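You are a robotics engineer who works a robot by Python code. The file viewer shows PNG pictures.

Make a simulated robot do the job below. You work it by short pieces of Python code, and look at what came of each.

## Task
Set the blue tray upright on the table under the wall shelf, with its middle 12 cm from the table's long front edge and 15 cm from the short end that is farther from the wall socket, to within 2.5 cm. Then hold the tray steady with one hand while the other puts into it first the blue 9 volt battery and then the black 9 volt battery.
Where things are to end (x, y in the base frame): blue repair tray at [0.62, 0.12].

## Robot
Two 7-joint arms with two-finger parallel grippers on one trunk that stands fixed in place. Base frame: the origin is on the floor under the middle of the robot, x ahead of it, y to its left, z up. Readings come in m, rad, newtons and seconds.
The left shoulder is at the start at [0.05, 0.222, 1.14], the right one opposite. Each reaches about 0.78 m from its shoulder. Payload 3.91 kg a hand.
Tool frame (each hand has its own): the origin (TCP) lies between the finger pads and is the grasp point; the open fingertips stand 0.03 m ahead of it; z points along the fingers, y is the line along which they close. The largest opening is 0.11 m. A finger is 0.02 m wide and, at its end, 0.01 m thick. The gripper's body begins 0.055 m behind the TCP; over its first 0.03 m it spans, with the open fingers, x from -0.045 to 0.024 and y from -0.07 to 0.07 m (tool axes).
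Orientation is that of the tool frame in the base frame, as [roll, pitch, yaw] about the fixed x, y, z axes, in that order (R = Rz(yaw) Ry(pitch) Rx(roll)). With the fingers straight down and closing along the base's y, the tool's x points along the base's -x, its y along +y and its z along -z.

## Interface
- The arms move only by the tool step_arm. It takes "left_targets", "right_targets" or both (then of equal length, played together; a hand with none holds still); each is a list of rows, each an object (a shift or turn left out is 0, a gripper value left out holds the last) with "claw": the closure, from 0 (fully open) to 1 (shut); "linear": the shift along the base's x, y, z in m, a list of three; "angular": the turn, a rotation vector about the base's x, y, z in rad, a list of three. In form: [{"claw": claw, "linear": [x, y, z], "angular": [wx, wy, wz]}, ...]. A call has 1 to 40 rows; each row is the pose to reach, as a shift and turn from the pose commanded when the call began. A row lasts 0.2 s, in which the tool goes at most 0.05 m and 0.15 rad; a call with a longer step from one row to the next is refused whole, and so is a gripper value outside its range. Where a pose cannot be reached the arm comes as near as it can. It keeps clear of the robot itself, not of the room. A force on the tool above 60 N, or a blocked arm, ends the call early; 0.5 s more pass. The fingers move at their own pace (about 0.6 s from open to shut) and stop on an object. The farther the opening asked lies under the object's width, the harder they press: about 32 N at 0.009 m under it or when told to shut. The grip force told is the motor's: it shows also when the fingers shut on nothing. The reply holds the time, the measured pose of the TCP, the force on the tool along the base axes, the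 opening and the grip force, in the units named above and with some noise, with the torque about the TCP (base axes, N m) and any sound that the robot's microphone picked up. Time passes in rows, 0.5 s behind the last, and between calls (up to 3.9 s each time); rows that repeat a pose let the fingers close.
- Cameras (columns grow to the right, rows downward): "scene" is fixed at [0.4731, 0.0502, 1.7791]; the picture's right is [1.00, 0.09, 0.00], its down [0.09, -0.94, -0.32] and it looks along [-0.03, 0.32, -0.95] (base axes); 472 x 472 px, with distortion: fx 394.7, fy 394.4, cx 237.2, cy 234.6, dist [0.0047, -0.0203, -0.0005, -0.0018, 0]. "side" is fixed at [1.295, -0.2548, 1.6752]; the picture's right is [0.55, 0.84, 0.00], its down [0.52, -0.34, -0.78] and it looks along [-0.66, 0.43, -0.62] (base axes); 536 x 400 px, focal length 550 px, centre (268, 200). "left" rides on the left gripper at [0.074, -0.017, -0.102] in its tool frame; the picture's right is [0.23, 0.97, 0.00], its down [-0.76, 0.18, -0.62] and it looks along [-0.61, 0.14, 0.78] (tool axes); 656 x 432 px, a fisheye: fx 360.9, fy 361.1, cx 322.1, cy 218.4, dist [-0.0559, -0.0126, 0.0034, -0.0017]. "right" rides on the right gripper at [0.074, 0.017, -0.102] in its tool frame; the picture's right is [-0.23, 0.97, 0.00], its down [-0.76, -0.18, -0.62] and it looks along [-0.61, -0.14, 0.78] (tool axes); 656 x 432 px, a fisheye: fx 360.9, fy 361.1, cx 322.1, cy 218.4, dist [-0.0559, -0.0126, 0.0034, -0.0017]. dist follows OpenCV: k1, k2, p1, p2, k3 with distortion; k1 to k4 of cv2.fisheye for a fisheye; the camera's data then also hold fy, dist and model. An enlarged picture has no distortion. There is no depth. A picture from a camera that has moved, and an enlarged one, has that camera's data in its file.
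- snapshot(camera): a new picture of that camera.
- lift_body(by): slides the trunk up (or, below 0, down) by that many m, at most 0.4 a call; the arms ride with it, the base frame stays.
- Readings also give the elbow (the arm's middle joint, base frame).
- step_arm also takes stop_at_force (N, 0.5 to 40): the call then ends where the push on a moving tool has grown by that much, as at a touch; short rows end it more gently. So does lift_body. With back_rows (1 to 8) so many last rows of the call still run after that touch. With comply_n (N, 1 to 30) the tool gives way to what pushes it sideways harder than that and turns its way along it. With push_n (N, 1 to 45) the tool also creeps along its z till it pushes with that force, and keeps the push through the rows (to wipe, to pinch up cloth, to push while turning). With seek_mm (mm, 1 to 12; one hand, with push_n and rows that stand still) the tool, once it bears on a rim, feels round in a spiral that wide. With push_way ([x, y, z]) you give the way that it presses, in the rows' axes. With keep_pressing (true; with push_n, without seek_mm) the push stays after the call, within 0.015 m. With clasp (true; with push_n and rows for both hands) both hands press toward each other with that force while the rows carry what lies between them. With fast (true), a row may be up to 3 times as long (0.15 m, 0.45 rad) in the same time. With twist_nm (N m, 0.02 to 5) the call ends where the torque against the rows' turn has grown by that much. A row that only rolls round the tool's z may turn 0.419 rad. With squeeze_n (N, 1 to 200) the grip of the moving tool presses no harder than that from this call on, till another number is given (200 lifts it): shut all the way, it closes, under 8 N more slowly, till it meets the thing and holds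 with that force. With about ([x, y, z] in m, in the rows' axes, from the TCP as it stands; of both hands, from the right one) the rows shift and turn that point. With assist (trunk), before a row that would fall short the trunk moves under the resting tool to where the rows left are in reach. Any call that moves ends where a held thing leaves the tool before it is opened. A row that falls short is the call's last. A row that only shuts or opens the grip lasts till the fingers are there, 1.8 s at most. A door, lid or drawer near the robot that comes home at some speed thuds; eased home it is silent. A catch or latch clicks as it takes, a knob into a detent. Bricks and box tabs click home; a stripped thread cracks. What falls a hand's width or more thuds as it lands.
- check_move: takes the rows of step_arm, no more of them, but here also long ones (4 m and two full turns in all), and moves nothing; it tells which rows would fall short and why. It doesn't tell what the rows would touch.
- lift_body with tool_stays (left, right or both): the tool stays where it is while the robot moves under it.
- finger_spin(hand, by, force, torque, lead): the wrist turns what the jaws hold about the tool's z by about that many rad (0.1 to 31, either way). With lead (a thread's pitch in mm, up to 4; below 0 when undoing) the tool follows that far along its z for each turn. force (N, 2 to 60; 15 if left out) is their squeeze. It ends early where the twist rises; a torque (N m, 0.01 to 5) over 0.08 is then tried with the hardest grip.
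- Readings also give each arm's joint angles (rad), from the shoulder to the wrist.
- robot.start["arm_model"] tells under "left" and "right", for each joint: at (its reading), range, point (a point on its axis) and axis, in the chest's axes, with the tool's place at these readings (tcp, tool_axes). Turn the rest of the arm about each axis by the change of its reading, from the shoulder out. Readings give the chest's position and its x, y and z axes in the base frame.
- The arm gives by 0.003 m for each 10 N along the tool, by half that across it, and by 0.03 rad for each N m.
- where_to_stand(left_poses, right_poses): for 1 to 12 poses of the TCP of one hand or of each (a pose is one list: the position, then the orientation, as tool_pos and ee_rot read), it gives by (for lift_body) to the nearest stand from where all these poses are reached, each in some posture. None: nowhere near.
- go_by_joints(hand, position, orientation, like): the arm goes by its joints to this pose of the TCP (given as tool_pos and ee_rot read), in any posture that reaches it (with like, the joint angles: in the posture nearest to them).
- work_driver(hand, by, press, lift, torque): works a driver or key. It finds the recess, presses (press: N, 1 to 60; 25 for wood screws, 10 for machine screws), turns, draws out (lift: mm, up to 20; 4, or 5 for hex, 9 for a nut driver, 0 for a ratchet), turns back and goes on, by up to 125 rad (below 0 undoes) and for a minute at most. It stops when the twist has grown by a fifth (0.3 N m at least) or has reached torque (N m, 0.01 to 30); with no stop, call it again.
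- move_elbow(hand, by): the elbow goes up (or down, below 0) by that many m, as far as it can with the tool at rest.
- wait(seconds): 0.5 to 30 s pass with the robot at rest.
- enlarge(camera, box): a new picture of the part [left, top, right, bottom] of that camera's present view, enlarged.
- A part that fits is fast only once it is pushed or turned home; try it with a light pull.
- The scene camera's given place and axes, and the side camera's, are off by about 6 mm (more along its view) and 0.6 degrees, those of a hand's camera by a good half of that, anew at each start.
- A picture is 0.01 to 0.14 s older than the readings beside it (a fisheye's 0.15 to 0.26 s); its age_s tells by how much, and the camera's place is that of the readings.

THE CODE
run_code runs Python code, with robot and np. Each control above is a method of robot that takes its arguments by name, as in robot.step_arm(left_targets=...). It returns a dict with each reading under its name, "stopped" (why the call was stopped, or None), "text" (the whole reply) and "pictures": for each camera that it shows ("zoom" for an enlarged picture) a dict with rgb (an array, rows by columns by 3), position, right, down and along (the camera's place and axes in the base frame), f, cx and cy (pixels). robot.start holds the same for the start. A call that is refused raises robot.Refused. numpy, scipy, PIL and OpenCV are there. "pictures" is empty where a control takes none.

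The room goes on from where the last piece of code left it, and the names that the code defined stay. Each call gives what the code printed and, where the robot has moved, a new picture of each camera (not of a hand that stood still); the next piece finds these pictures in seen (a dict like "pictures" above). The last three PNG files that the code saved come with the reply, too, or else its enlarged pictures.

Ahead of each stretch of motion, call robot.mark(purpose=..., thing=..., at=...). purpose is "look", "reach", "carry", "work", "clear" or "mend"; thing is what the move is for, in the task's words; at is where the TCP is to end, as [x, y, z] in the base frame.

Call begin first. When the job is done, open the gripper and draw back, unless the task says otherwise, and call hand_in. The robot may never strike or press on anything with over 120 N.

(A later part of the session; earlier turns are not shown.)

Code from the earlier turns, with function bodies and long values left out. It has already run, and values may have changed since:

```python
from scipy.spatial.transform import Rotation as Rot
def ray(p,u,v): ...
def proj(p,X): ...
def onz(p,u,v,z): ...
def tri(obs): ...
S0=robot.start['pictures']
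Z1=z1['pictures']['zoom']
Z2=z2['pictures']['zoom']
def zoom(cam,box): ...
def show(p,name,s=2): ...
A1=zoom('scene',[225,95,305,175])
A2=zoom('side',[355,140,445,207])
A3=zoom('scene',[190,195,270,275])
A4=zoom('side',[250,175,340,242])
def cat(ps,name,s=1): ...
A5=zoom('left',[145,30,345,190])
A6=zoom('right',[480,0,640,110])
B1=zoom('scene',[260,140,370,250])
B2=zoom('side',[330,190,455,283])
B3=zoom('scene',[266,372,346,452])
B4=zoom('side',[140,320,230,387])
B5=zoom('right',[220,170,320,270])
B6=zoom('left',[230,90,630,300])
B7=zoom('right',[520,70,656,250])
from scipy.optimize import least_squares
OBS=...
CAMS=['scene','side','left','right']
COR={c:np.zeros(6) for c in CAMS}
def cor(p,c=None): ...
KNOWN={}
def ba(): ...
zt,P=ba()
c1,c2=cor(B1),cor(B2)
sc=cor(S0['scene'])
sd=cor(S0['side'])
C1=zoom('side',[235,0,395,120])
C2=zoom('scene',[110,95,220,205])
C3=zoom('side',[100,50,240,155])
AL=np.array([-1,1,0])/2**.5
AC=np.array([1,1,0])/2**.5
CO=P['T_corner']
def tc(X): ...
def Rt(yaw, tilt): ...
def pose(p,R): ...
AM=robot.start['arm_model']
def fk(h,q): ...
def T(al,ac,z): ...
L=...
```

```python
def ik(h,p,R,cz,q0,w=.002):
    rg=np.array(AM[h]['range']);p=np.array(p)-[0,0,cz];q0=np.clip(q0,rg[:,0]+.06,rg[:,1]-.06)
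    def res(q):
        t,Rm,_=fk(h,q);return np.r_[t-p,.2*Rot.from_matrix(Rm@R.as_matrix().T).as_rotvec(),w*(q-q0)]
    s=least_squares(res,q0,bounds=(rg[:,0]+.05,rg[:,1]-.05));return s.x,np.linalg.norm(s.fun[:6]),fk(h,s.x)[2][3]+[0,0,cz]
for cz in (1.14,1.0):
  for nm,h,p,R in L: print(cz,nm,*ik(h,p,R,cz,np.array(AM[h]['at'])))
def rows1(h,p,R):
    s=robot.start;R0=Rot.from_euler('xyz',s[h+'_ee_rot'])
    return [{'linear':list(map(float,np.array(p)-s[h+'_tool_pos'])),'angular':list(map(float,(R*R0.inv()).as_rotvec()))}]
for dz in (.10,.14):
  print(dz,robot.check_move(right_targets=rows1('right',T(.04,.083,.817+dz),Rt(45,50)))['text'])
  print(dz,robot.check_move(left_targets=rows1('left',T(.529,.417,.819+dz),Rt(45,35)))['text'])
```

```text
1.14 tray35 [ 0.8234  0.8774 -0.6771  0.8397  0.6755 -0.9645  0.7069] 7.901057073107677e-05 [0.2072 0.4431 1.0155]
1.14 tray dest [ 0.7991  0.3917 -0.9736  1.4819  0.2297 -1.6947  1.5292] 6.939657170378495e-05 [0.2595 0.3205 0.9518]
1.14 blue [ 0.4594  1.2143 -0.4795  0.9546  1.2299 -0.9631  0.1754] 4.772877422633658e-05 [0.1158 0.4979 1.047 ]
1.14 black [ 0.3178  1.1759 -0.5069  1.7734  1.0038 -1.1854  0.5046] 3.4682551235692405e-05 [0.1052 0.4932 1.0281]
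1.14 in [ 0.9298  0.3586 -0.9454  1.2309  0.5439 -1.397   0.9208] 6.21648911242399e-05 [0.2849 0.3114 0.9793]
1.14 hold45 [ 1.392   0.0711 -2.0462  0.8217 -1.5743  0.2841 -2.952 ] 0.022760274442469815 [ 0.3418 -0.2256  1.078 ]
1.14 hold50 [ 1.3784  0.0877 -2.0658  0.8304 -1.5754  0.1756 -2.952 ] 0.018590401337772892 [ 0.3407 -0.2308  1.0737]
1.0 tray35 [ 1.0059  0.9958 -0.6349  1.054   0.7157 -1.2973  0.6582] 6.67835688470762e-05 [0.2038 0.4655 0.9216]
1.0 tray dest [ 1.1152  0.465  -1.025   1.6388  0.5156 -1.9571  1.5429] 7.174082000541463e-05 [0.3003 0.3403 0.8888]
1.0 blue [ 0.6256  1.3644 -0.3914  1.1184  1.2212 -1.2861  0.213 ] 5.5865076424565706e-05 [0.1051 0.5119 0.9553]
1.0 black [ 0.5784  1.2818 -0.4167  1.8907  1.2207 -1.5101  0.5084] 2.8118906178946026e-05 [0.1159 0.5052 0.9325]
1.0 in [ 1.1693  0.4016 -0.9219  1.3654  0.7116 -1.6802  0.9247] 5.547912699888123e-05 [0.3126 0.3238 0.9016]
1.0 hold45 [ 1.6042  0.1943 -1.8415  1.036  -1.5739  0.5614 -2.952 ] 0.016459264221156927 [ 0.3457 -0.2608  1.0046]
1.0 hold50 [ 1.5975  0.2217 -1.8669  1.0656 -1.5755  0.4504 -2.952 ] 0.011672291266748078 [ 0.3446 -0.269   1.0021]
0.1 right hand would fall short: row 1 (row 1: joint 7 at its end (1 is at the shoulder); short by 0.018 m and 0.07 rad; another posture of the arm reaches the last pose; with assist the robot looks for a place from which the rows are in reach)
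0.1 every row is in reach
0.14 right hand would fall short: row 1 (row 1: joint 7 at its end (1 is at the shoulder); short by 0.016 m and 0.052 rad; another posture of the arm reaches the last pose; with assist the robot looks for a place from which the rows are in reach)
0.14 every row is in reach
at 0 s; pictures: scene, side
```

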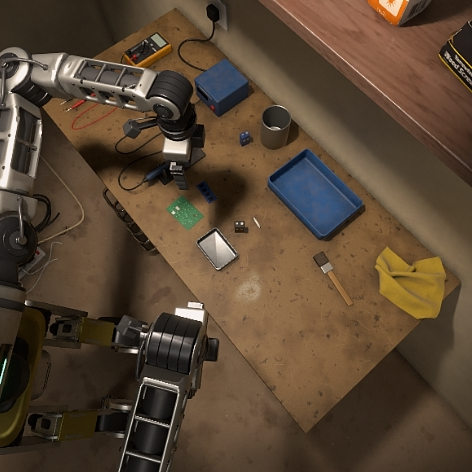

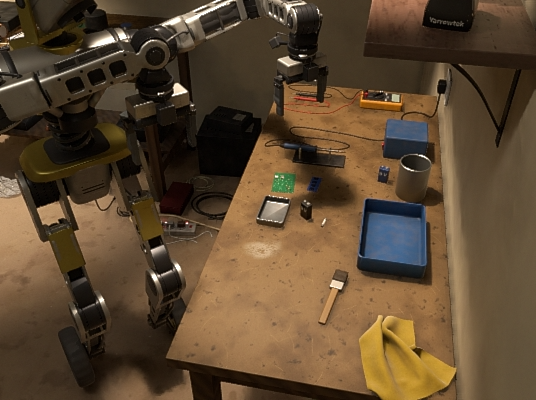

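```python
from scipy.spatial.transform import Slerp
CMD={h:[np.array(robot.start[h+'_tool_pos'],float),Rt(0,0),0.] for h in('left','right')}
LAST=robot.start
def sync(h,r=None):
    r=r or LAST;CMD[h][0]=np.array(r[h+'_tool_pos'],float)
def rep(r):
    global LAST;LAST=r;print(r['text'])
def claw(w): return float(np.clip(1-w/.11,0,1))
def path(h,pts,R=None,c=None,v=.04,wv=.125,rad=.06,n=None,rspan=(0,1),cspan=(0,.7),start=None):
    """rounded polyline from the commanded pose, eased at both ends; returns list of (p,R,claw)"""
    p0,R0,c0=start or CMD[h];R=R0 if R is None else R;c=c0 if c is None else c
    W=[np.array(p0)]+[np.array(p,float) for p in pts];D=[W[0]]
    for i in range(1,len(W)-1):
        a,b=W[i-1]-W[i],W[i+1]-W[i];la,lb=np.linalg.norm(a),np.linalg.norm(b)
        A=W[i]+a/la*min(rad,la*(.7 if i==1 else .5));B=W[i]+b/lb*min(rad,lb*(.7 if i==len(W)-2 else .5))
        for t in np.linspace(0,1,15): D.append((1-t)**2*A+2*t*(1-t)*W[i]+t*t*B)
    D.append(W[-1]);D=np.array(D);s=np.r_[0,np.cumsum(np.linalg.norm(np.diff(D,axis=0),axis=1)+1e-9)]
    rv=(R*R0.inv()).as_rotvec();N=n or 2
    while True:
        k=np.arange(N)+.5;w=np.minimum(1,np.minimum(k/2.5,(N-k)/3.));u=np.cumsum(w)/w.sum()
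        ur=np.clip((u-rspan[0])/(rspan[1]-rspan[0]),0,1)
        if np.diff(np.r_[0,u]).max()*s[-1]<=v and np.diff(np.r_[0,ur]).max()*np.linalg.norm(rv)<=wv: break
        N+=1
    uc=np.clip((u-cspan[0])/(cspan[1]-cspan[0]),0,1)
    return [(np.array([np.interp(a*s[-1],s,D[:,j]) for j in range(3)]),Rot.from_rotvec(rv*b)*R0,c0+(c-c0)*d) for a,b,d in zip(u,ur,uc)]
def torows(h,seq):
    p0,R0,c0=CMD[h];out=[]
    for p,R,c in seq:
        o={'linear':[float(a) for a in p-p0],'angular':[float(a) for a in (R*R0.inv()).as_rotvec()]}
        if abs(c-c0)>1e-6: o['claw']=float(np.clip(c,0,1));c0=c
        out.append(o)
    return out
def args(left,right):
    n=max(len(left or []),len(right or []));a={}
    for h,s in(('left',left),('right',right)):
        if s: a[h+'_targets']=torows(h,s+[s[-1]]*(n-len(s)))
    return a
def chk(left=None,right=None):
    t=robot.check_move(**args(left,right))['text'];print(len(left or []),len(right or []),t);return t.startswith('every row')
def go(left=None,right=None,**kw):
    r=robot.step_arm(**args(left,right),**kw);rep(r)
    for h,s in(('left',left),('right',right)):
        if s:
            CMD[h]=[s[-1][0].copy(),s[-1][1],s[-1][2]]
            if r['stopped']: sync(h,r)
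    return r
RL=Rt(45,33);GT=T(.529,.411,.8195)
RR=Rt(45,50)*Rot.from_euler('z',np.pi)
preT=GT+np.array([0,0,.065])-.03*AC
robot.mark(purpose='reach',thing='blue tray',at=[float(a) for a in GT])
r=robot.lift_body(by=-.11);rep(r)
for h in CMD: CMD[h][0][2]-=.11
sbR=T(.039,-.01,.93)
pl=path('left',[preT-.05*AC+[0,0,.04],preT],RL,claw(.04),rspan=(0,.92))
pr=path('right',[sbR],RR,claw(.04),wv=.14)
print((RR*CMD['right'][1].inv()).as_rotvec())
chk(pl,pr)
q=np.array(LAST['right_joint angles'])
for p,R,c in pr[::2]+[pr[-1]]:
    q,e,el=ik('right',p,R,1.03,q);print(q,round(e,4),el,p-.19*R.as_matrix()[:,2])
```

```text
clock: 2.0
left_tool_pos: [0.3248, 0.4675, 0.9417]
left_ee_rot: [-3.141, 0.0, -3.141]
left_wrist_force: [-0.3, -0.2, 0.1]
left_moment: [0.03, 0.0, 0.01]
left_width: 0.1102
left_finger_force: 0.1
left_joint angles: [0.44, 1.77, -0.246, 1.862, 1.803, -1.709, 0.241]
left_elbow: [0.0462, 0.5149, 1.0867]
right_tool_pos: [0.3971, 0.077, 0.9865]
right_ee_rot: [-3.141, -0.002, 3.141]
right_wrist_force: [-0.6, -0.3, 0.4]
right_moment: [0.0, 0.02, 0.0]
right_width: 0.1099
right_finger_force: 0.1
right_joint angles: [1.852, -0.016, -1.421, 1.36, -1.321, 1.766, -1.721]
right_elbow: [0.3355, -0.1979, 1.1176]
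trunk travel left (down, up): [-0.272, 0.211]
chest position: [0.0001, 0.0006, 1.0305]
chest axes: [[1.0, 0.0, 0.0], [0.0, 1.0, 0.0], [0.0, 0.0, 1.0]]
[ 1.0129  0.4196 -2.1722]
12 21 every row is in reach
[ 1.8467 -0.0058 -1.4205  1.3605 -1.3208  1.7579 -1.7053] 0.0 [ 0.3354 -0.2007  1.114 ] [0.3992 0.0741 1.1752]
[ 1.8091  0.0687 -1.411   1.3679 -1.3151  1.6931 -1.5784] 0.0 [ 0.3391 -0.223   1.1035] [0.4222 0.0456 1.1692]
[ 1.7626  0.1603 -1.3978  1.3825 -1.3148  1.6025 -1.4184] 0.0 [ 0.3408 -0.2503  1.09  ] [0.446  0.0095 1.1594]
[ 1.717   0.2483 -1.3848  1.402  -1.3232  1.5017 -1.2543] 0.0 [ 0.3397 -0.2763  1.0764] [ 0.4644 -0.0258  1.1472]
[ 1.6725  0.3305 -1.3738  1.425  -1.3418  1.392  -1.0823] 0.0 [ 0.336  -0.3003  1.0631] [ 0.4776 -0.0586  1.1331]
[ 1.6302  0.4047 -1.3668  1.4498 -1.3737  1.2753 -0.8979] 0.0 [ 0.3305 -0.3214  1.0508] [ 0.4863 -0.0877  1.1175]
[ 1.5917  0.4684 -1.3656  1.4736 -1.4228  1.1551 -0.695 ] 0.0 [ 0.3242 -0.3391  1.0398] [ 0.4915 -0.112   1.1013]
[ 1.5584  0.519  -1.3712  1.4932 -1.4954  1.0375 -0.4657] 0.0 [ 0.3182 -0.3528  1.0307] [ 0.4944 -0.1307  1.0851]
[ 1.5302  0.5537 -1.3814  1.5046 -1.5993  0.9328 -0.2022] 0.0 [ 0.3134 -0.362   1.0231] [ 0.4963 -0.1435  1.0695]
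[ 1.5064  0.5691 -1.3891  1.5039 -1.7268  0.8612  0.0718] 0.0 [ 0.311  -0.366   1.0168] [ 0.4985 -0.1501  1.0565]
[ 1.4989  0.5707 -1.3921  1.5003 -1.7792  0.8421  0.1783] 0.0 [ 0.3107 -0.3664  1.0148] [ 0.4996 -0.1514  1.0521]
[ 1.4989  0.5707 -1.3921  1.5003 -1.7793  0.8421  0.1784] 0.0 [ 0.3107 -0.3664  1.0148] [ 0.4996 -0.1514  1.0521]
at 2 s; pictures: scene, right, left, side
```

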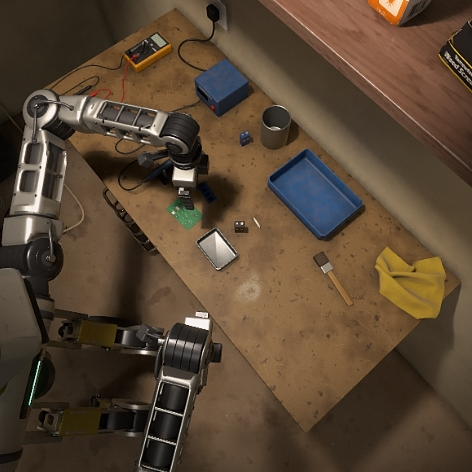

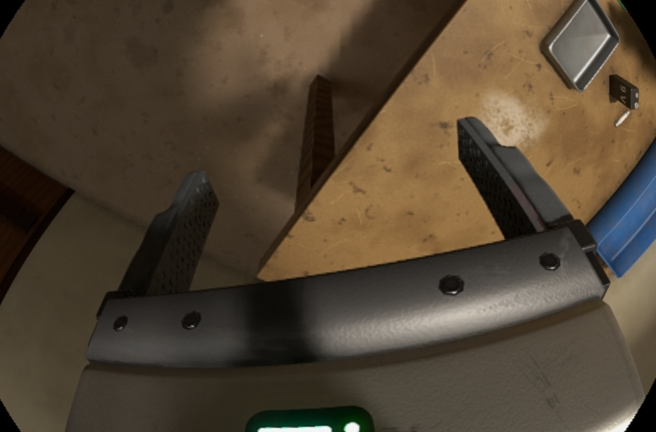

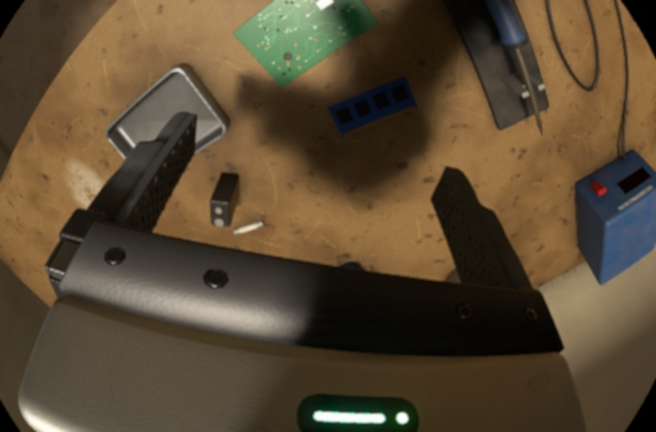

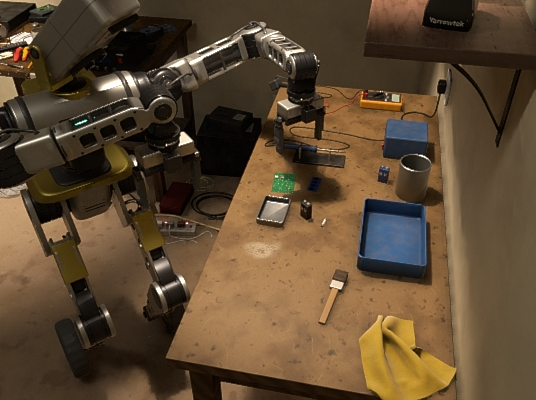

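```python
def zoom(cam,box):
    p=robot.enlarge(camera=cam,box=box)['pictures']['zoom'];p['cam']=cam;return p
D1=zoom('left',[170,0,410,240]);D2=zoom('right',[530,0,656,140])
pl=path('left',[preT-.05*AC+[0,0,.04],preT],RL,claw(.04),rspan=(0,.92),n=len(pr))
r=go(pl,pr)
D3=zoom('left',[190,20,470,300])
cat([D1,D2],'a.png');cat([D3],'b.png',1.4)
```

```text
clock: 6.6
left_tool_pos: [0.5334, 0.5743, 0.8852]
left_ee_rot: [-3.136, 0.575, -2.36]
left_wrist_force: [-0.4, 0.7, -1.0]
left_moment: [0.02, 0.0, -0.03]
left_width: 0.0397
left_finger_force: 0.1
left_joint angles: [-0.805, 2.159, 0.354, 1.264, 1.649, -0.833, 0.972]
left_elbow: [0.1856, 0.4648, 1.1336]
right_tool_pos: [0.6014, -0.0508, 0.9312]
right_ee_rot: [-3.14, -0.877, 0.78]
right_wrist_force: [-0.3, 0.3, 0.1]
right_moment: [-0.01, 0.01, 0.0]
right_width: 0.0399
right_finger_force: 0.1
right_joint angles: [1.534, 0.574, -1.431, 1.501, -1.756, 0.822, 0.19]
right_elbow: [0.3099, -0.3647, 1.0186]
left joints allow a turn about the tool's z of: [3.84, -2.094]
right joints allow a turn about the tool's z of: [3.491, -3.142]
trunk travel left (down, up): [-0.272, 0.211]
chest position: [-0.0014, 0.0009, 1.0264]
chest axes: [[1.0, 0.0, 0.0], [0.0, 1.0, 0.0], [0.0, 0.0, 1.0]]
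at 7 s; pictures: scene, right, left, side, a.png, b.png
```

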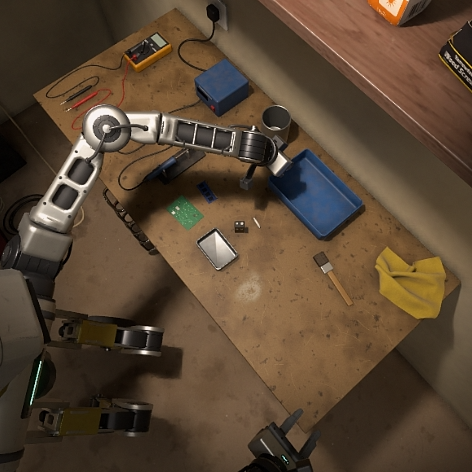

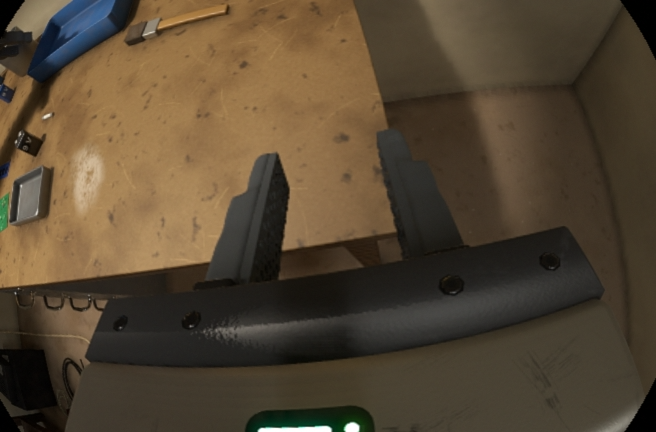

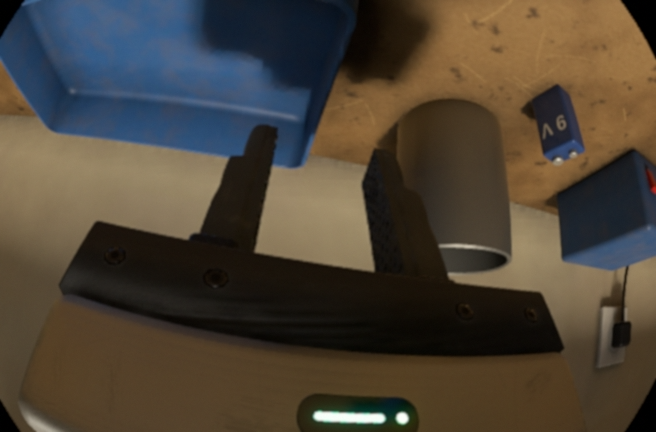

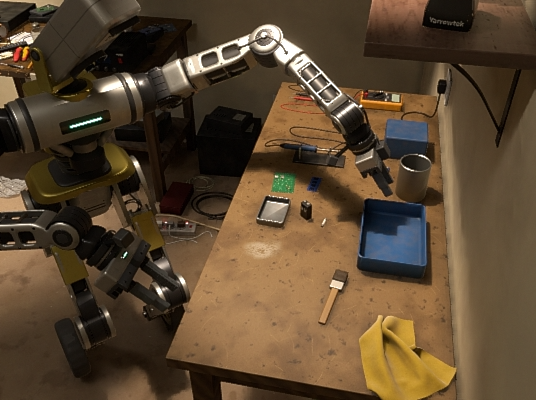

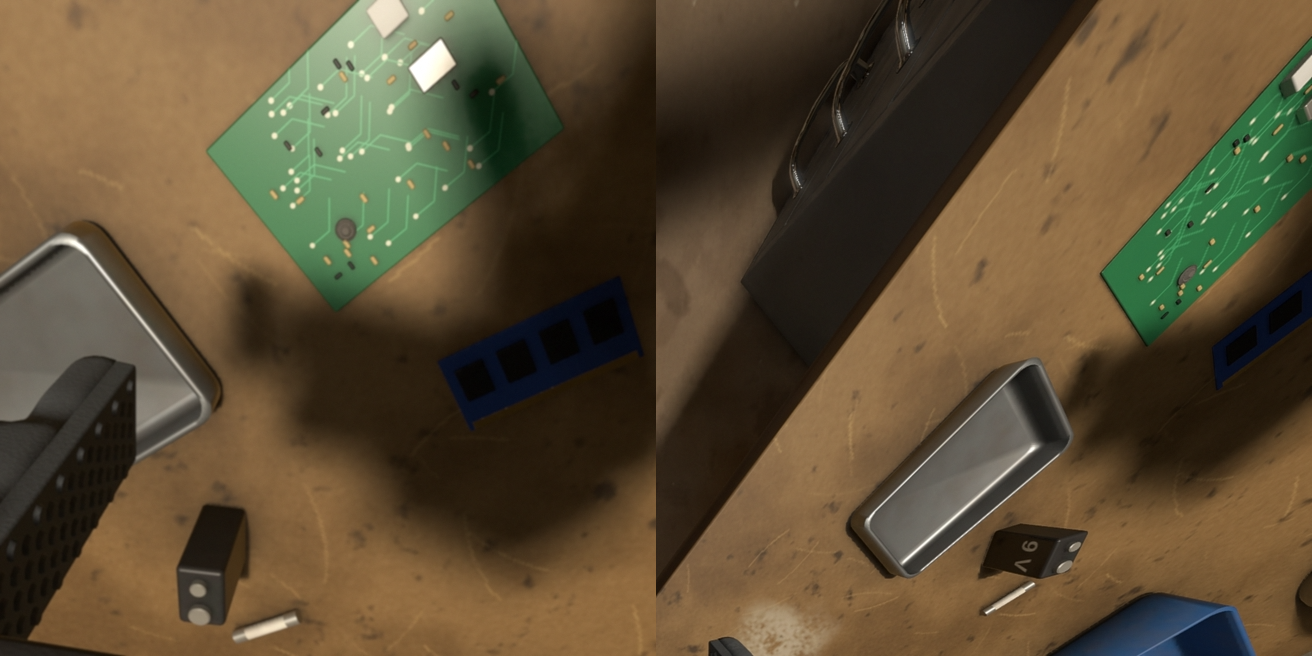

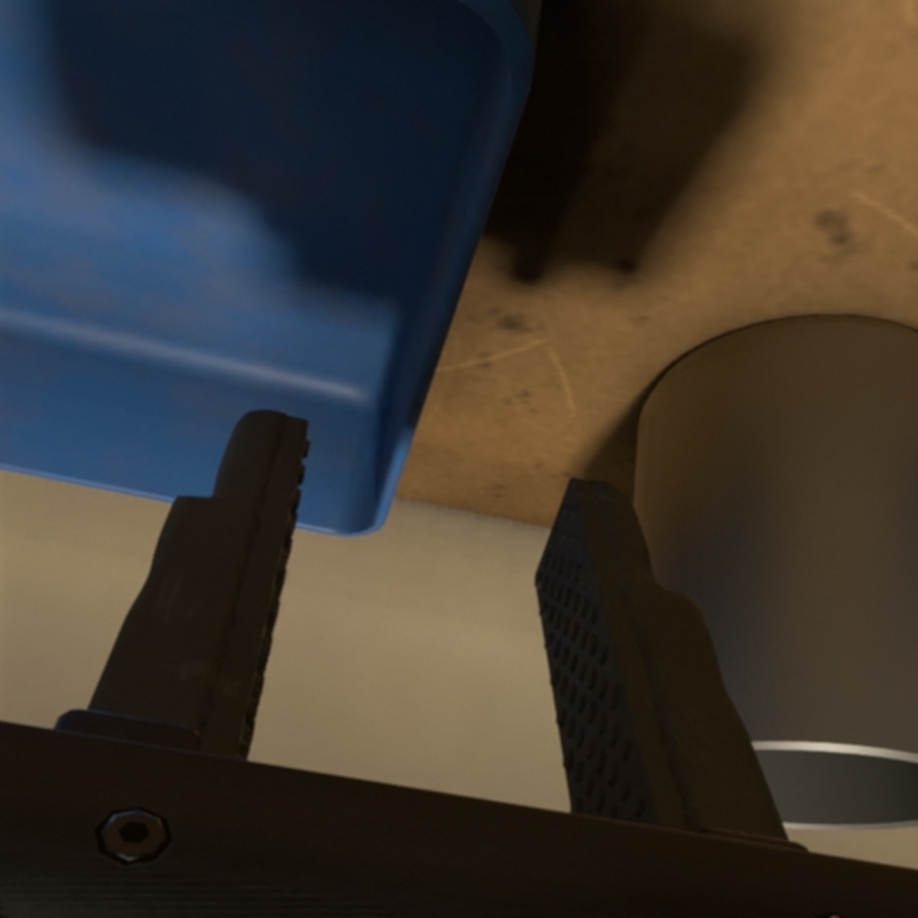

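```python
D4=zoom('left',[500,70,610,180]);D5=zoom('right',[270,70,410,250])
cat([D4,D5],'a.png')
OBS['bk_s']+=[(D1,198,590),(D2,419,547)];OBS['bk_b']+=[(D1,199,616),(D2,409,566.5)]
OBS['T_pcb1']+=[(D1,339,311),(D2,492,346)];OBS['T_pcb2']+=[(D1,206.5,151),(D2,445,273)];OBS['T_pcb4']+=[(D1,564,128)]
OBS['cap']+=[(D1,345.5,229),(D2,531,274)];OBS['fuse']+=[(D1,266,627),(D2,352.5,598)]
```

```text
at 7 s; pictures: a.png
```

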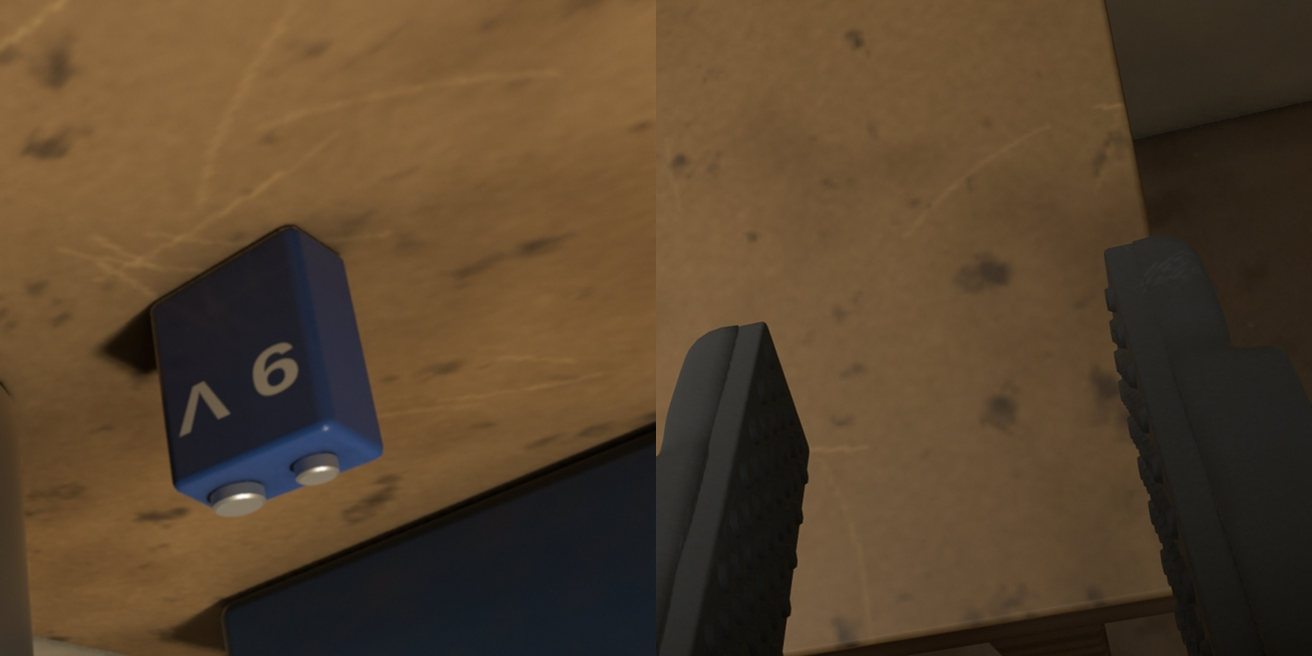

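```python
OBS['bl_s']+=[(D4,318,475)];OBS['bl_b']+=[(D4,239,505)]
OBS['T_spot']+=[(D5,344,410)];OBS['T_spot2']+=[(D5,328,273)]
zt,P=ba()
zr=zt+.045
for uv in [(512,100),(398,470),(455,280)]: print(tc(onz(cor(D3),uv[0]/1.4,uv[1]/1.4,zr)))
for uv in [(20,469),(320,529)]: print(tc(onz(cor(D3),uv[0]/1.4,uv[1]/1.4,zr)))
c1,c2=cor(B1),cor(B2)
for nm,a,b in [('left',(80,220),(280,66)),('back',(330,76),(645,380)),('right',(645,427),(435,603)),('front',(70,277),(380,595))]:
    pa=onz(c1,a[0]/1.5,a[1]/1.5,zr);pb=onz(c1,b[0]/1.5,b[1]/1.5,zr);print(nm,tc(pa),tc(pb))
print('edges',[tc(onz(cor(D5),*uv,zt)) for uv in [(449,10),(490,220),(200,648),(510,597)]])
```

```text
scene [-0.0005 -0.0028  0.0021  0.0088 -0.0015  0.0054]
side [-0.002  -0.0016 -0.0018  0.0034 -0.0013  0.0012]
left [ 0.0016  0.0016  0.0003 -0.0045  0.0036 -0.0052]
right [-0.0025  0.0003  0.0014  0.0027 -0.0035 -0.0038]
cost 18.78036041237397 zt 0.7768524866710865 0.0023271305559461825
bk_s [0.4371 0.4097 0.8252] [0.0008 0.0012 0.0022]
bk_b [0.4495 0.4109 0.8253] [0.0008 0.0012 0.0022]
T_pcb1 [0.3439 0.441  0.7779] [0.0009 0.0011 0.0023]
T_pcb2 [0.3061 0.3949 0.7783] [0.001  0.0011 0.0024]
T_pcb3 [0.2378 0.4516 0.7783] [0.0013 0.0013 0.0025]
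T_pcb4 [0.2752 0.4975 0.7787] [0.001  0.0012 0.0025]
cap [0.3173 0.4393 0.7802] [0.0009 0.0011 0.0024]
fuse [0.4888 0.4328 0.7808] [0.0008 0.0013 0.0022]
bl_s [0.4298 0.6756 0.8261] [0.0013 0.0022 0.0023]
bl_b [0.4404 0.6826 0.826 ] [0.0012 0.0022 0.0022]
T_corner [ 0.6379 -0.0694  0.7763] [0.0014 0.0008 0.0024]
T_spot [ 0.6432 -0.0049  0.7773] [0.0013 0.0007 0.0024]
T_spot2 [0.6691 0.0188 0.7772] [0.0013 0.0008 0.0023]
[0.5288 0.3574 0.8219]
[0.5296 0.4549 0.8219]
[0.5288 0.3919 0.8219]
[0.4394 0.4932 0.8219]
[0.515  0.4923 0.8219]
left [0.5289 0.3626 0.8219] [0.529  0.4776 0.8219]
back [0.5116 0.4907 0.8219] [0.3247 0.4918 0.8219]
right [0.31   0.4767 0.8219] [0.3103 0.3579 0.8219]
front [0.5117 0.3418 0.8219] [0.3269 0.3435 0.8219]
edges [array([-0.0013,  0.1469,  0.7769]), array([-0.0008,  0.0893,  0.7769]), array([ 0.0835, -0.0005,  0.7769]), array([ 0.0115, -0.001 ,  0.7769])]
at 7 s; pictures: none, as the robot has not moved
```

```python
GT=T(.529,.410,.818)
robot.mark(purpose='reach',thing='blue tray',at=[float(a) for a in GT])
pl=path('left',[GT],v=.025)
pl+=[(GT,RL,1.0)]
if chk(pl): r=go(pl)
```

```text
7 0 every row is in reach
clock: 8.6
left_tool_pos: [0.5539, 0.5946, 0.8193]
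left_ee_rot: [-3.138, 0.576, -2.352]
left_wrist_force: [0.4, -1.1, 1.0]
left_moment: [0.0, 0.0, 0.0]
left_width: 0.0001
left_finger_force: 24.9
left_joint angles: [-1.112, 2.215, 0.445, 1.049, 1.745, -0.688, 0.911]
left_elbow: [0.2247, 0.4544, 1.0926]
right_tool_pos: [0.6012, -0.0505, 0.9314]
right_ee_rot: [3.141, -0.876, 0.784]
right_wrist_force: [-0.2, 0.0, -0.5]
right_moment: [-0.01, 0.0, 0.0]
right_width: 0.0399
right_finger_force: 0.0
right_joint angles: [1.534, 0.574, -1.431, 1.501, -1.756, 0.824, 0.188]
right_elbow: [0.3091, -0.3649, 1.0168]
left joints allow a turn about the tool's z of: [3.84, -2.094]
trunk travel left (down, up): [-0.272, 0.211]
chest position: [-0.0014, 0.0009, 1.0264]
chest axes: [[1.0, 0.0, 0.0], [0.0, 1.0, 0.0], [0.0, 0.0, 1.0]]
at 9 s; pictures: scene, left, side
```

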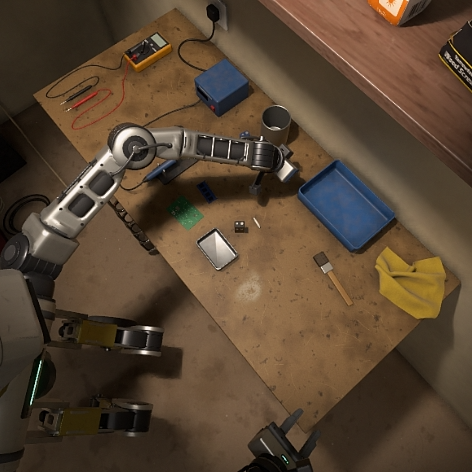

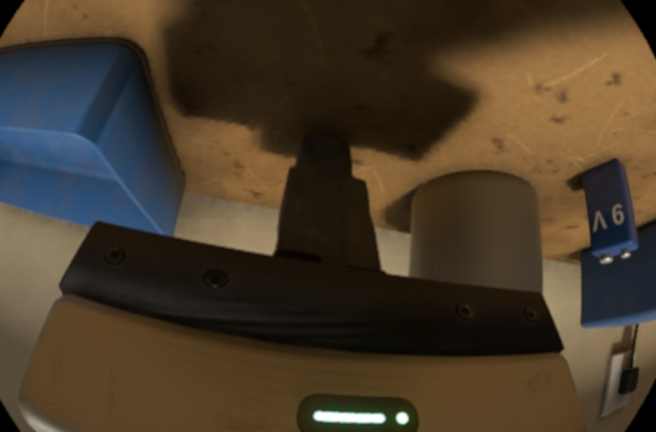

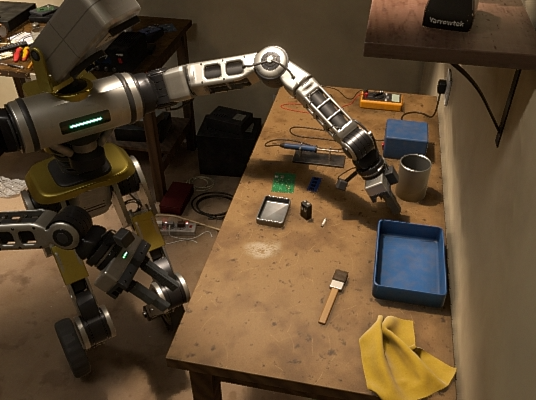

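```python
E1=zoom('scene',[290,150,400,260]);E2=zoom('side',[345,212,475,312]);E3=zoom('left',[0,20,260,280])
cat([E1,E2],'a.png',1.5);cat([E3],'b.png')
```

```text
at 9 s; pictures: a.png, b.png
```

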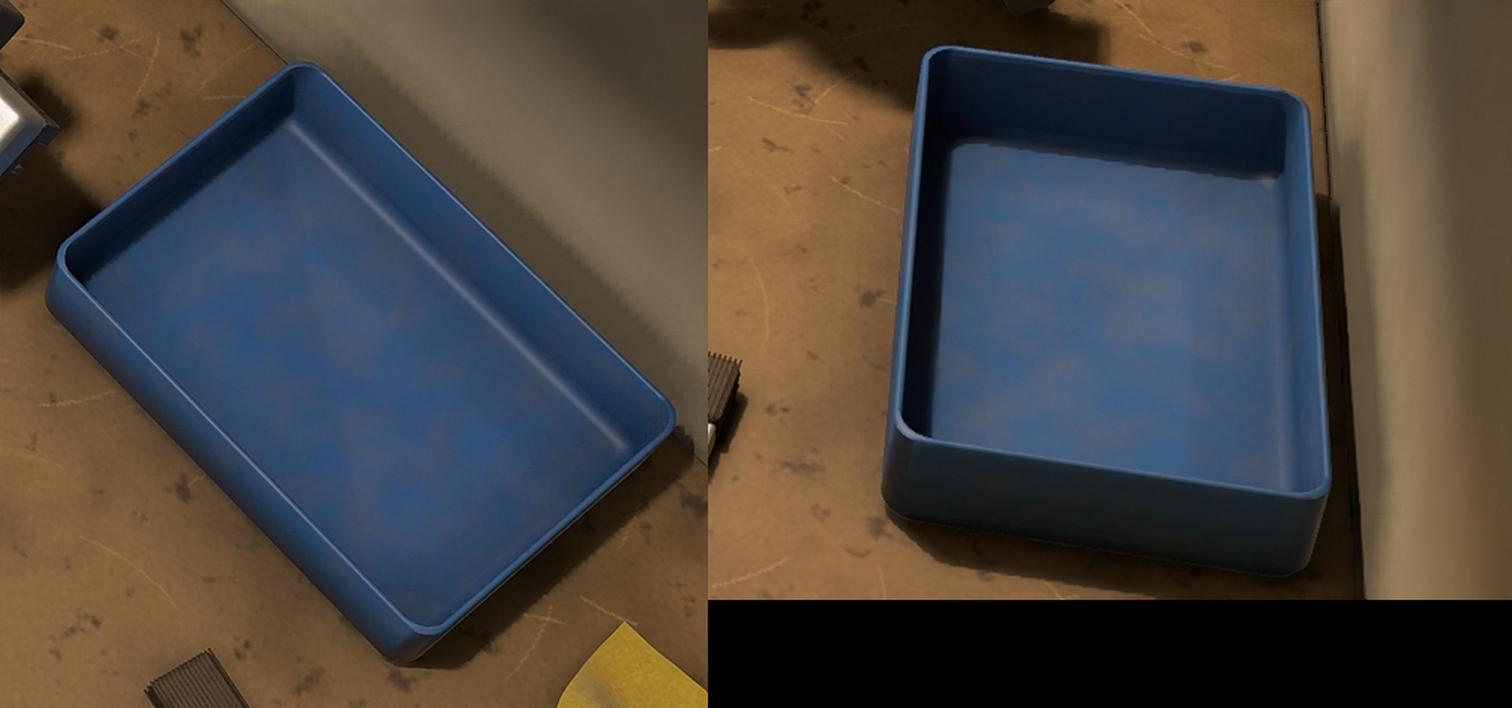

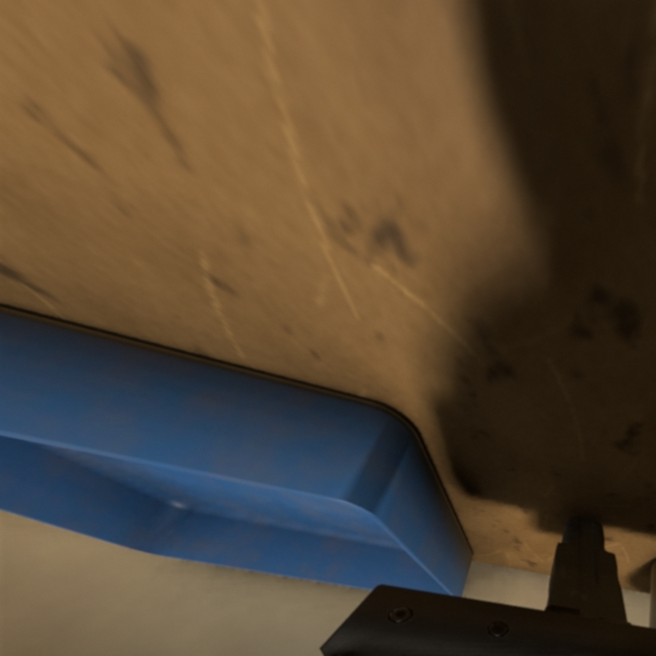

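```python
for nm,a,b in [('left',(82,228),(282,70)),('back',(330,78),(660,392)),('right',(660,438),(445,626)),('front',(75,282),(395,618))]:
    pa=onz(cor(E1),a[0]/1.5,a[1]/1.5,zr);pb=onz(cor(E1),b[0]/1.5,b[1]/1.5,zr);print(nm,tc(pa),tc(pb))
for nm,a,b in [('left',(955,47),(1280,88)),('back',(1309,120),(1328,475)),('right',(1300,495),(922,438)),('front',(922,72),(897,405))]:
    pa=onz(cor(E2),a[0]/1.5-472,a[1]/1.5,zr);pb=onz(cor(E2),b[0]/1.5-472,b[1]/1.5,zr);print(nm,tc(pa),tc(pb))
print('brush',[tc(onz(cor(S0['scene']),u/2,v/2,zt+.008)) for u,v in [(627,513),(645,504),(701,609)]])
print('rag',[tc(onz(cor(S0['scene']),u/2,v/2,zt+.005)) for u,v in [(775,494),(751,525),(758,580)]])
for tilt in (33,40,45,50):
  for ac in (.445,.435):
    p=T(.457,ac,.817);R=Rt(45,tilt);w=p-.19*R.as_matrix()[:,2]
    print(tilt,ac,np.linalg.norm(w-[.049,.223,1.026]),'cam',tc(p+R.apply([.074,-.017,-.102])));chk([(p,R,1.)])
```

```text
left [0.4515 0.4026 0.8219] [0.4513 0.5187 0.8219]
back [0.4354 0.5316 0.8219] [0.2465 0.5324 0.8219]
right [0.2327 0.5175 0.8219] [0.2326 0.3938 0.8219]
front [0.4353 0.3836 0.8219] [0.2476 0.3811 0.8219]
left [0.4513 0.3946 0.8219] [0.4522 0.5215 0.8219]
back [0.4348 0.532  0.8219] [0.2449 0.5314 0.8219]
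right [0.2334 0.5215 0.8219] [0.2336 0.3927 0.8219]
front [0.433  0.3824 0.8219] [0.2478 0.3832 0.8219]
brush [array([0.2929, 0.3007, 0.7849]), array([0.2867, 0.3272, 0.7849]), array([0.1424, 0.2857, 0.7849])]
rag [array([0.1865, 0.4695, 0.7819]), array([0.1776, 0.4144, 0.7819]), array([0.1216, 0.3686, 0.7819])]
33 0.445 0.5774124739808164 cam [0.44   0.3274 0.8622]
1 0 left hand would fall short: row 1 (row 1: joint 1 at its end (1 is at the shoulder); short by 0.048 m and 0.0 rad; another posture of the arm reaches the last pose; with assist the robot looks for a place from which the rows are in reach)
33 0.435 0.5678778699368908 cam [0.44   0.3174 0.8622]
1 0 left hand would fall short: row 1 (row 1: joint 1 at its end (1 is at the shoulder); short by 0.042 m and 0.0 rad; another posture of the arm reaches the last pose; with assist the robot looks for a place from which the rows are in reach)
40 0.445 0.5610378759608854 cam [0.44   0.3227 0.8476]
1 0 left hand would fall short: row 1 (row 1: joint 1, 2 at its end (1 is at the shoulder); short by 0.041 m and 0.052 rad; another posture of the arm reaches the last pose; with assist the robot looks for a place from which the rows are in reach)
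40 0.435 0.5515583132379267 cam [0.44   0.3127 0.8476]
1 0 left hand would fall short: row 1 (row 1: joint 1, 2 at its end (1 is at the shoulder); short by 0.029 m and 0.052 rad; another posture of the arm reaches the last pose; with assist the robot looks for a place from which the rows are in reach)
45 0.445 0.5508612301889492 cam [0.44   0.3205 0.8368]
1 0 left hand would fall short: row 1 (row 1: joint 1, 2 at its end (1 is at the shoulder); short by 0.034 m and 0.087 rad; another posture of the arm reaches the last pose; with assist the robot looks for a place from which the rows are in reach)
45 0.435 0.5414292035124699 cam [0.44   0.3105 0.8368]
1 0 left hand would fall short: row 1 (row 1: joint 1, 2 at its end (1 is at the shoulder); short by 0.023 m and 0.07 rad; another posture of the arm reaches the last pose; with assist the robot looks for a place from which the rows are in reach)
50 0.445 0.5421240421405386 cam [0.44   0.3193 0.8259]
1 0 left hand would fall short: row 1 (row 1: joint 1, 2 at its end (1 is at the shoulder); short by 0.029 m and 0.105 rad; another posture of the arm reaches the last pose; with assist the robot looks for a place from which the rows are in reach)
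50 0.435 0.5327475271392677 cam [0.44   0.3093 0.8259]
1 0 left hand would fall short: row 1 (row 1: joint 1, 2 at its end (1 is at the shoulder); short by 0.017 m and 0.07 rad; another posture of the arm reaches the last pose; with assist the robot looks for a place from which the rows are in reach)
at 9 s; pictures: scene, side
```

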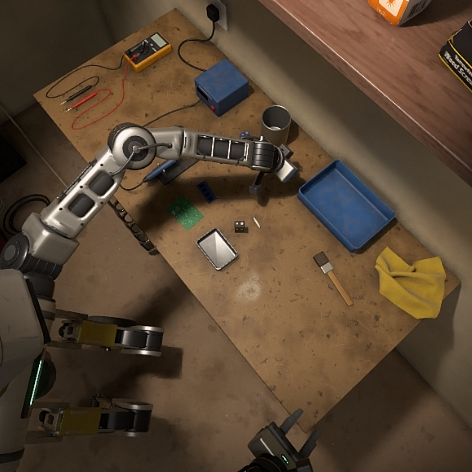

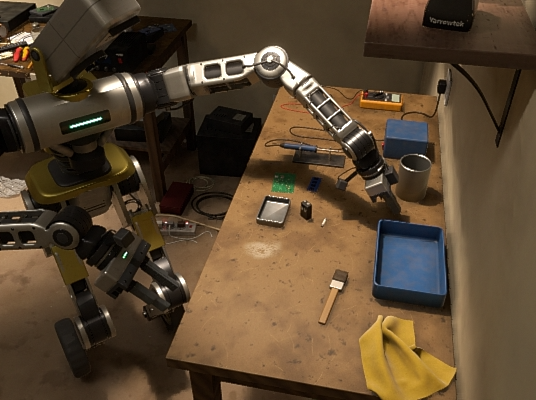

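```python
CZ=1.0264
def sim(h,seq,q,pr=False):
    out=[]
    for p,R,c in seq:
        q,e,el=ik(h,p,R,CZ,q);out.append((q,e,el))
    if pr: print('  q',q,'maxerr %.4f'%max(o[1] for o in out),'elbow',el,'min elz %.3f'%min(o[2][2] for o in out))
    return q
RL2=Rt(45,42);GT=T(.4515,.443,.8165);preT=T(.4515,.40,.905)
qn=np.array(LAST['left_joint angles'])
for up in (T(.529,.37,.90),T(.529,.33,.93)):
  s1=path('left',[up],RL2,claw(.04));print('UP',up);q1=sim('left',s1,qn,True)
  for seed in ([1.1,.9,-.7,1.1,.7,-1.2,.7],[1.4,.8,-1.2,1.1,1.,-1.,.9],[1.6,.8,-1.6,1.1,1.2,-.9,1.1]):
    q2,e,el=ik('left',preT,RL2,CZ,np.array(seed));print(' target',q2,e,el)
    for t in np.linspace(0,1,7):
        p,R,pts=fk('left',q1+(q2-q1)*t);print('    ',tc(p+[0,0,CZ]),R[:,2],'elbow',pts[3]+[0,0,CZ])
```

```text
UP [0.5248 0.5667 0.9   ]
  q [-0.6543  2.141   0.2306  1.4679  1.3367 -0.7815  1.2823] maxerr 0.0000 elbow [0.1656 0.4703 1.145 ] min elz 1.103
 target [ 1.1583  0.9009 -0.7461  1.1617  0.5784 -1.3986  0.8198] 8.018877471026796e-06 [0.235  0.447  0.9615]
     [0.529 0.37  0.9  ] [ 0.4731  0.4731 -0.7432] elbow [0.1656 0.4703 1.145 ]
     [0.6417 0.395  0.9293] [ 0.4184  0.5854 -0.6944] elbow [0.1057 0.4999 1.12  ]
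     [0.7107 0.3962 0.9075] [ 0.353   0.6098 -0.7096] elbow [0.0722 0.5165 1.0699]
     [0.7164 0.3943 0.8625] [ 0.3214  0.571  -0.7554] elbow [0.0737 0.5192 1.0119]
     [0.6607 0.398  0.8305] [ 0.3351  0.5096 -0.7925] elbow [0.1094 0.508  0.965 ]
     [0.5632 0.4037 0.8403] [ 0.3882  0.4675 -0.7942] elbow [0.1689 0.4835 0.9454]
     [0.4515 0.4    0.905 ] [ 0.4732  0.4731 -0.7432] elbow [0.235  0.447  0.9615]
 target [ 1.4395  1.0037 -1.2772  1.1617  0.8393 -1.2695  0.9743] 1.0335874575644583e-05 [0.2253 0.4629 1.009 ]
     [0.529 0.37  0.9  ] [ 0.4731  0.4731 -0.7432] elbow [0.1656 0.4703 1.145 ]
     [0.6545 0.3918 0.9236] [ 0.3963  0.5826 -0.7096] elbow [0.1022 0.4987 1.1254]
     [0.7246 0.3871 0.8901] [ 0.3237  0.5828 -0.7454] elbow [0.067  0.5154 1.0784]
     [0.7206 0.3817 0.8363] [ 0.299   0.5166 -0.8023] elbow [0.0697 0.5198 1.0242]
     [0.653  0.3857 0.8051] [ 0.3227  0.444  -0.8359] elbow [0.1074 0.512  0.9848]
     [0.552  0.3951 0.8251] [ 0.3831  0.4199 -0.8228] elbow [0.1662 0.4925 0.9775]
     [0.4515 0.4    0.905 ] [ 0.4732  0.4731 -0.7432] elbow [0.2253 0.4629 1.009 ]
 target [ 1.6947  1.0145 -1.7062  1.1618  1.0177 -1.157   1.0641] 9.791442136885976e-06 [0.223  0.4645 1.0451]
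     [0.529 0.37  0.9  ] [ 0.4731  0.4731 -0.7432] elbow [0.1656 0.4703 1.145 ]
     [0.6668 0.3889 0.9165] [ 0.3808  0.5764 -0.723 ] elbow [0.0977 0.499  1.1268]
     [0.7357 0.3781 0.869 ] [ 0.3063  0.5499 -0.777 ] elbow [0.0618 0.5158 1.078 ]
     [0.7182 0.3693 0.8055] [ 0.2905  0.4552 -0.8416] elbow [0.0685 0.5199 1.0238]
     [0.6368 0.3728 0.7763] [ 0.3215  0.3731 -0.8703] elbow [0.1119 0.5118 0.9908]
     [0.5347 0.3856 0.8082] [ 0.3841  0.3705 -0.8457] elbow [0.1721 0.4928 0.9967]
     [0.4515 0.4    0.905 ] [ 0.4731  0.4731 -0.7432] elbow [0.223  0.4645 1.0451]
UP [0.4965 0.5384 0.93  ]
  q [-0.4316  2.1109  0.1508  1.6606  1.2919 -0.9057  1.3379] maxerr 0.0000 elbow [0.1331 0.4759 1.1595] min elz 1.098
 target [ 1.1583  0.9009 -0.7461  1.1617  0.5784 -1.3986  0.8198] 8.018877471026796e-06 [0.235  0.447  0.9615]
     [0.529 0.33  0.93 ] [ 0.4731  0.4731 -0.7431] elbow [0.1331 0.4759 1.1595]
     [0.6196 0.3628 0.9457] [ 0.4434  0.5569 -0.7023] elbow [0.0862 0.5029 1.1205]
     [0.6744 0.3767 0.9224] [ 0.4002  0.5763 -0.7126] elbow [0.066  0.5175 1.0658]
     [0.678  0.3853 0.8823] [ 0.376   0.5473 -0.7477] elbow [0.0768 0.5188 1.0097]
     [0.6314 0.3943 0.8532] [ 0.3815  0.4998 -0.7776] elbow [0.1156 0.507  0.9668]
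     [0.5489 0.4015 0.857 ] [ 0.4148  0.4668 -0.781 ] elbow [0.1729 0.4827 0.9488]
     [0.4515 0.4    0.905 ] [ 0.4732  0.4731 -0.7432] elbow [0.235  0.447  0.9615]
 target [ 1.4395  1.0037 -1.2772  1.1617  0.8393 -1.2695  0.9743] 1.0335874575644583e-05 [0.2253 0.4629 1.009 ]
     [0.529 0.33  0.93 ] [ 0.4731  0.4731 -0.7431] elbow [0.1331 0.4759 1.1595]
     [0.632  0.3591 0.9364] [ 0.4175  0.549  -0.7241] elbow [0.082  0.5018 1.1252]
     [0.6868 0.3671 0.9002] [ 0.3659  0.5413 -0.757 ] elbow [0.0602 0.5166 1.0735]
     [0.6806 0.372  0.8519] [ 0.3473  0.4853 -0.8024] elbow [0.0719 0.5197 1.0217]
     [0.623  0.3808 0.8243] [ 0.3623  0.4291 -0.8274] elbow [0.1125 0.5112 0.9867]
     [0.5379 0.3919 0.8394] [ 0.4051  0.4171 -0.8136] elbow [0.1692 0.4919 0.981 ]
     [0.4515 0.4    0.905 ] [ 0.4732  0.4731 -0.7432] elbow [0.2253 0.4629 1.009 ]
 target [ 1.6947  1.0145 -1.7062  1.1618  1.0177 -1.157   1.0641] 9.791442136885976e-06 [0.223  0.4645 1.0451]
     [0.529 0.33  0.93 ] [ 0.4731  0.4731 -0.7431] elbow [0.1331 0.4759 1.1595]
     [0.6426 0.3559 0.9266] [ 0.4004  0.5372 -0.7423] elbow [0.0775 0.5021 1.1257]
     [0.6948 0.3583 0.8765] [ 0.3469  0.5003 -0.7934] elbow [0.0555 0.5169 1.0724]
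     [0.6758 0.3592 0.8197] [ 0.335   0.4169 -0.845 ] elbow [0.0712 0.5197 1.0215]
     [0.6064 0.367  0.7945] [ 0.3556  0.3544 -0.8649] elbow [0.1167 0.5111 0.9933]
     [0.5212 0.3818 0.8212] [ 0.4021  0.3668 -0.8389] elbow [0.1744 0.4921 1.0007]
     [0.4515 0.4    0.905 ] [ 0.4731  0.4731 -0.7432] elbow [0.223  0.4645 1.0451]
at 9 s; pictures: none, as the robot has not moved
```

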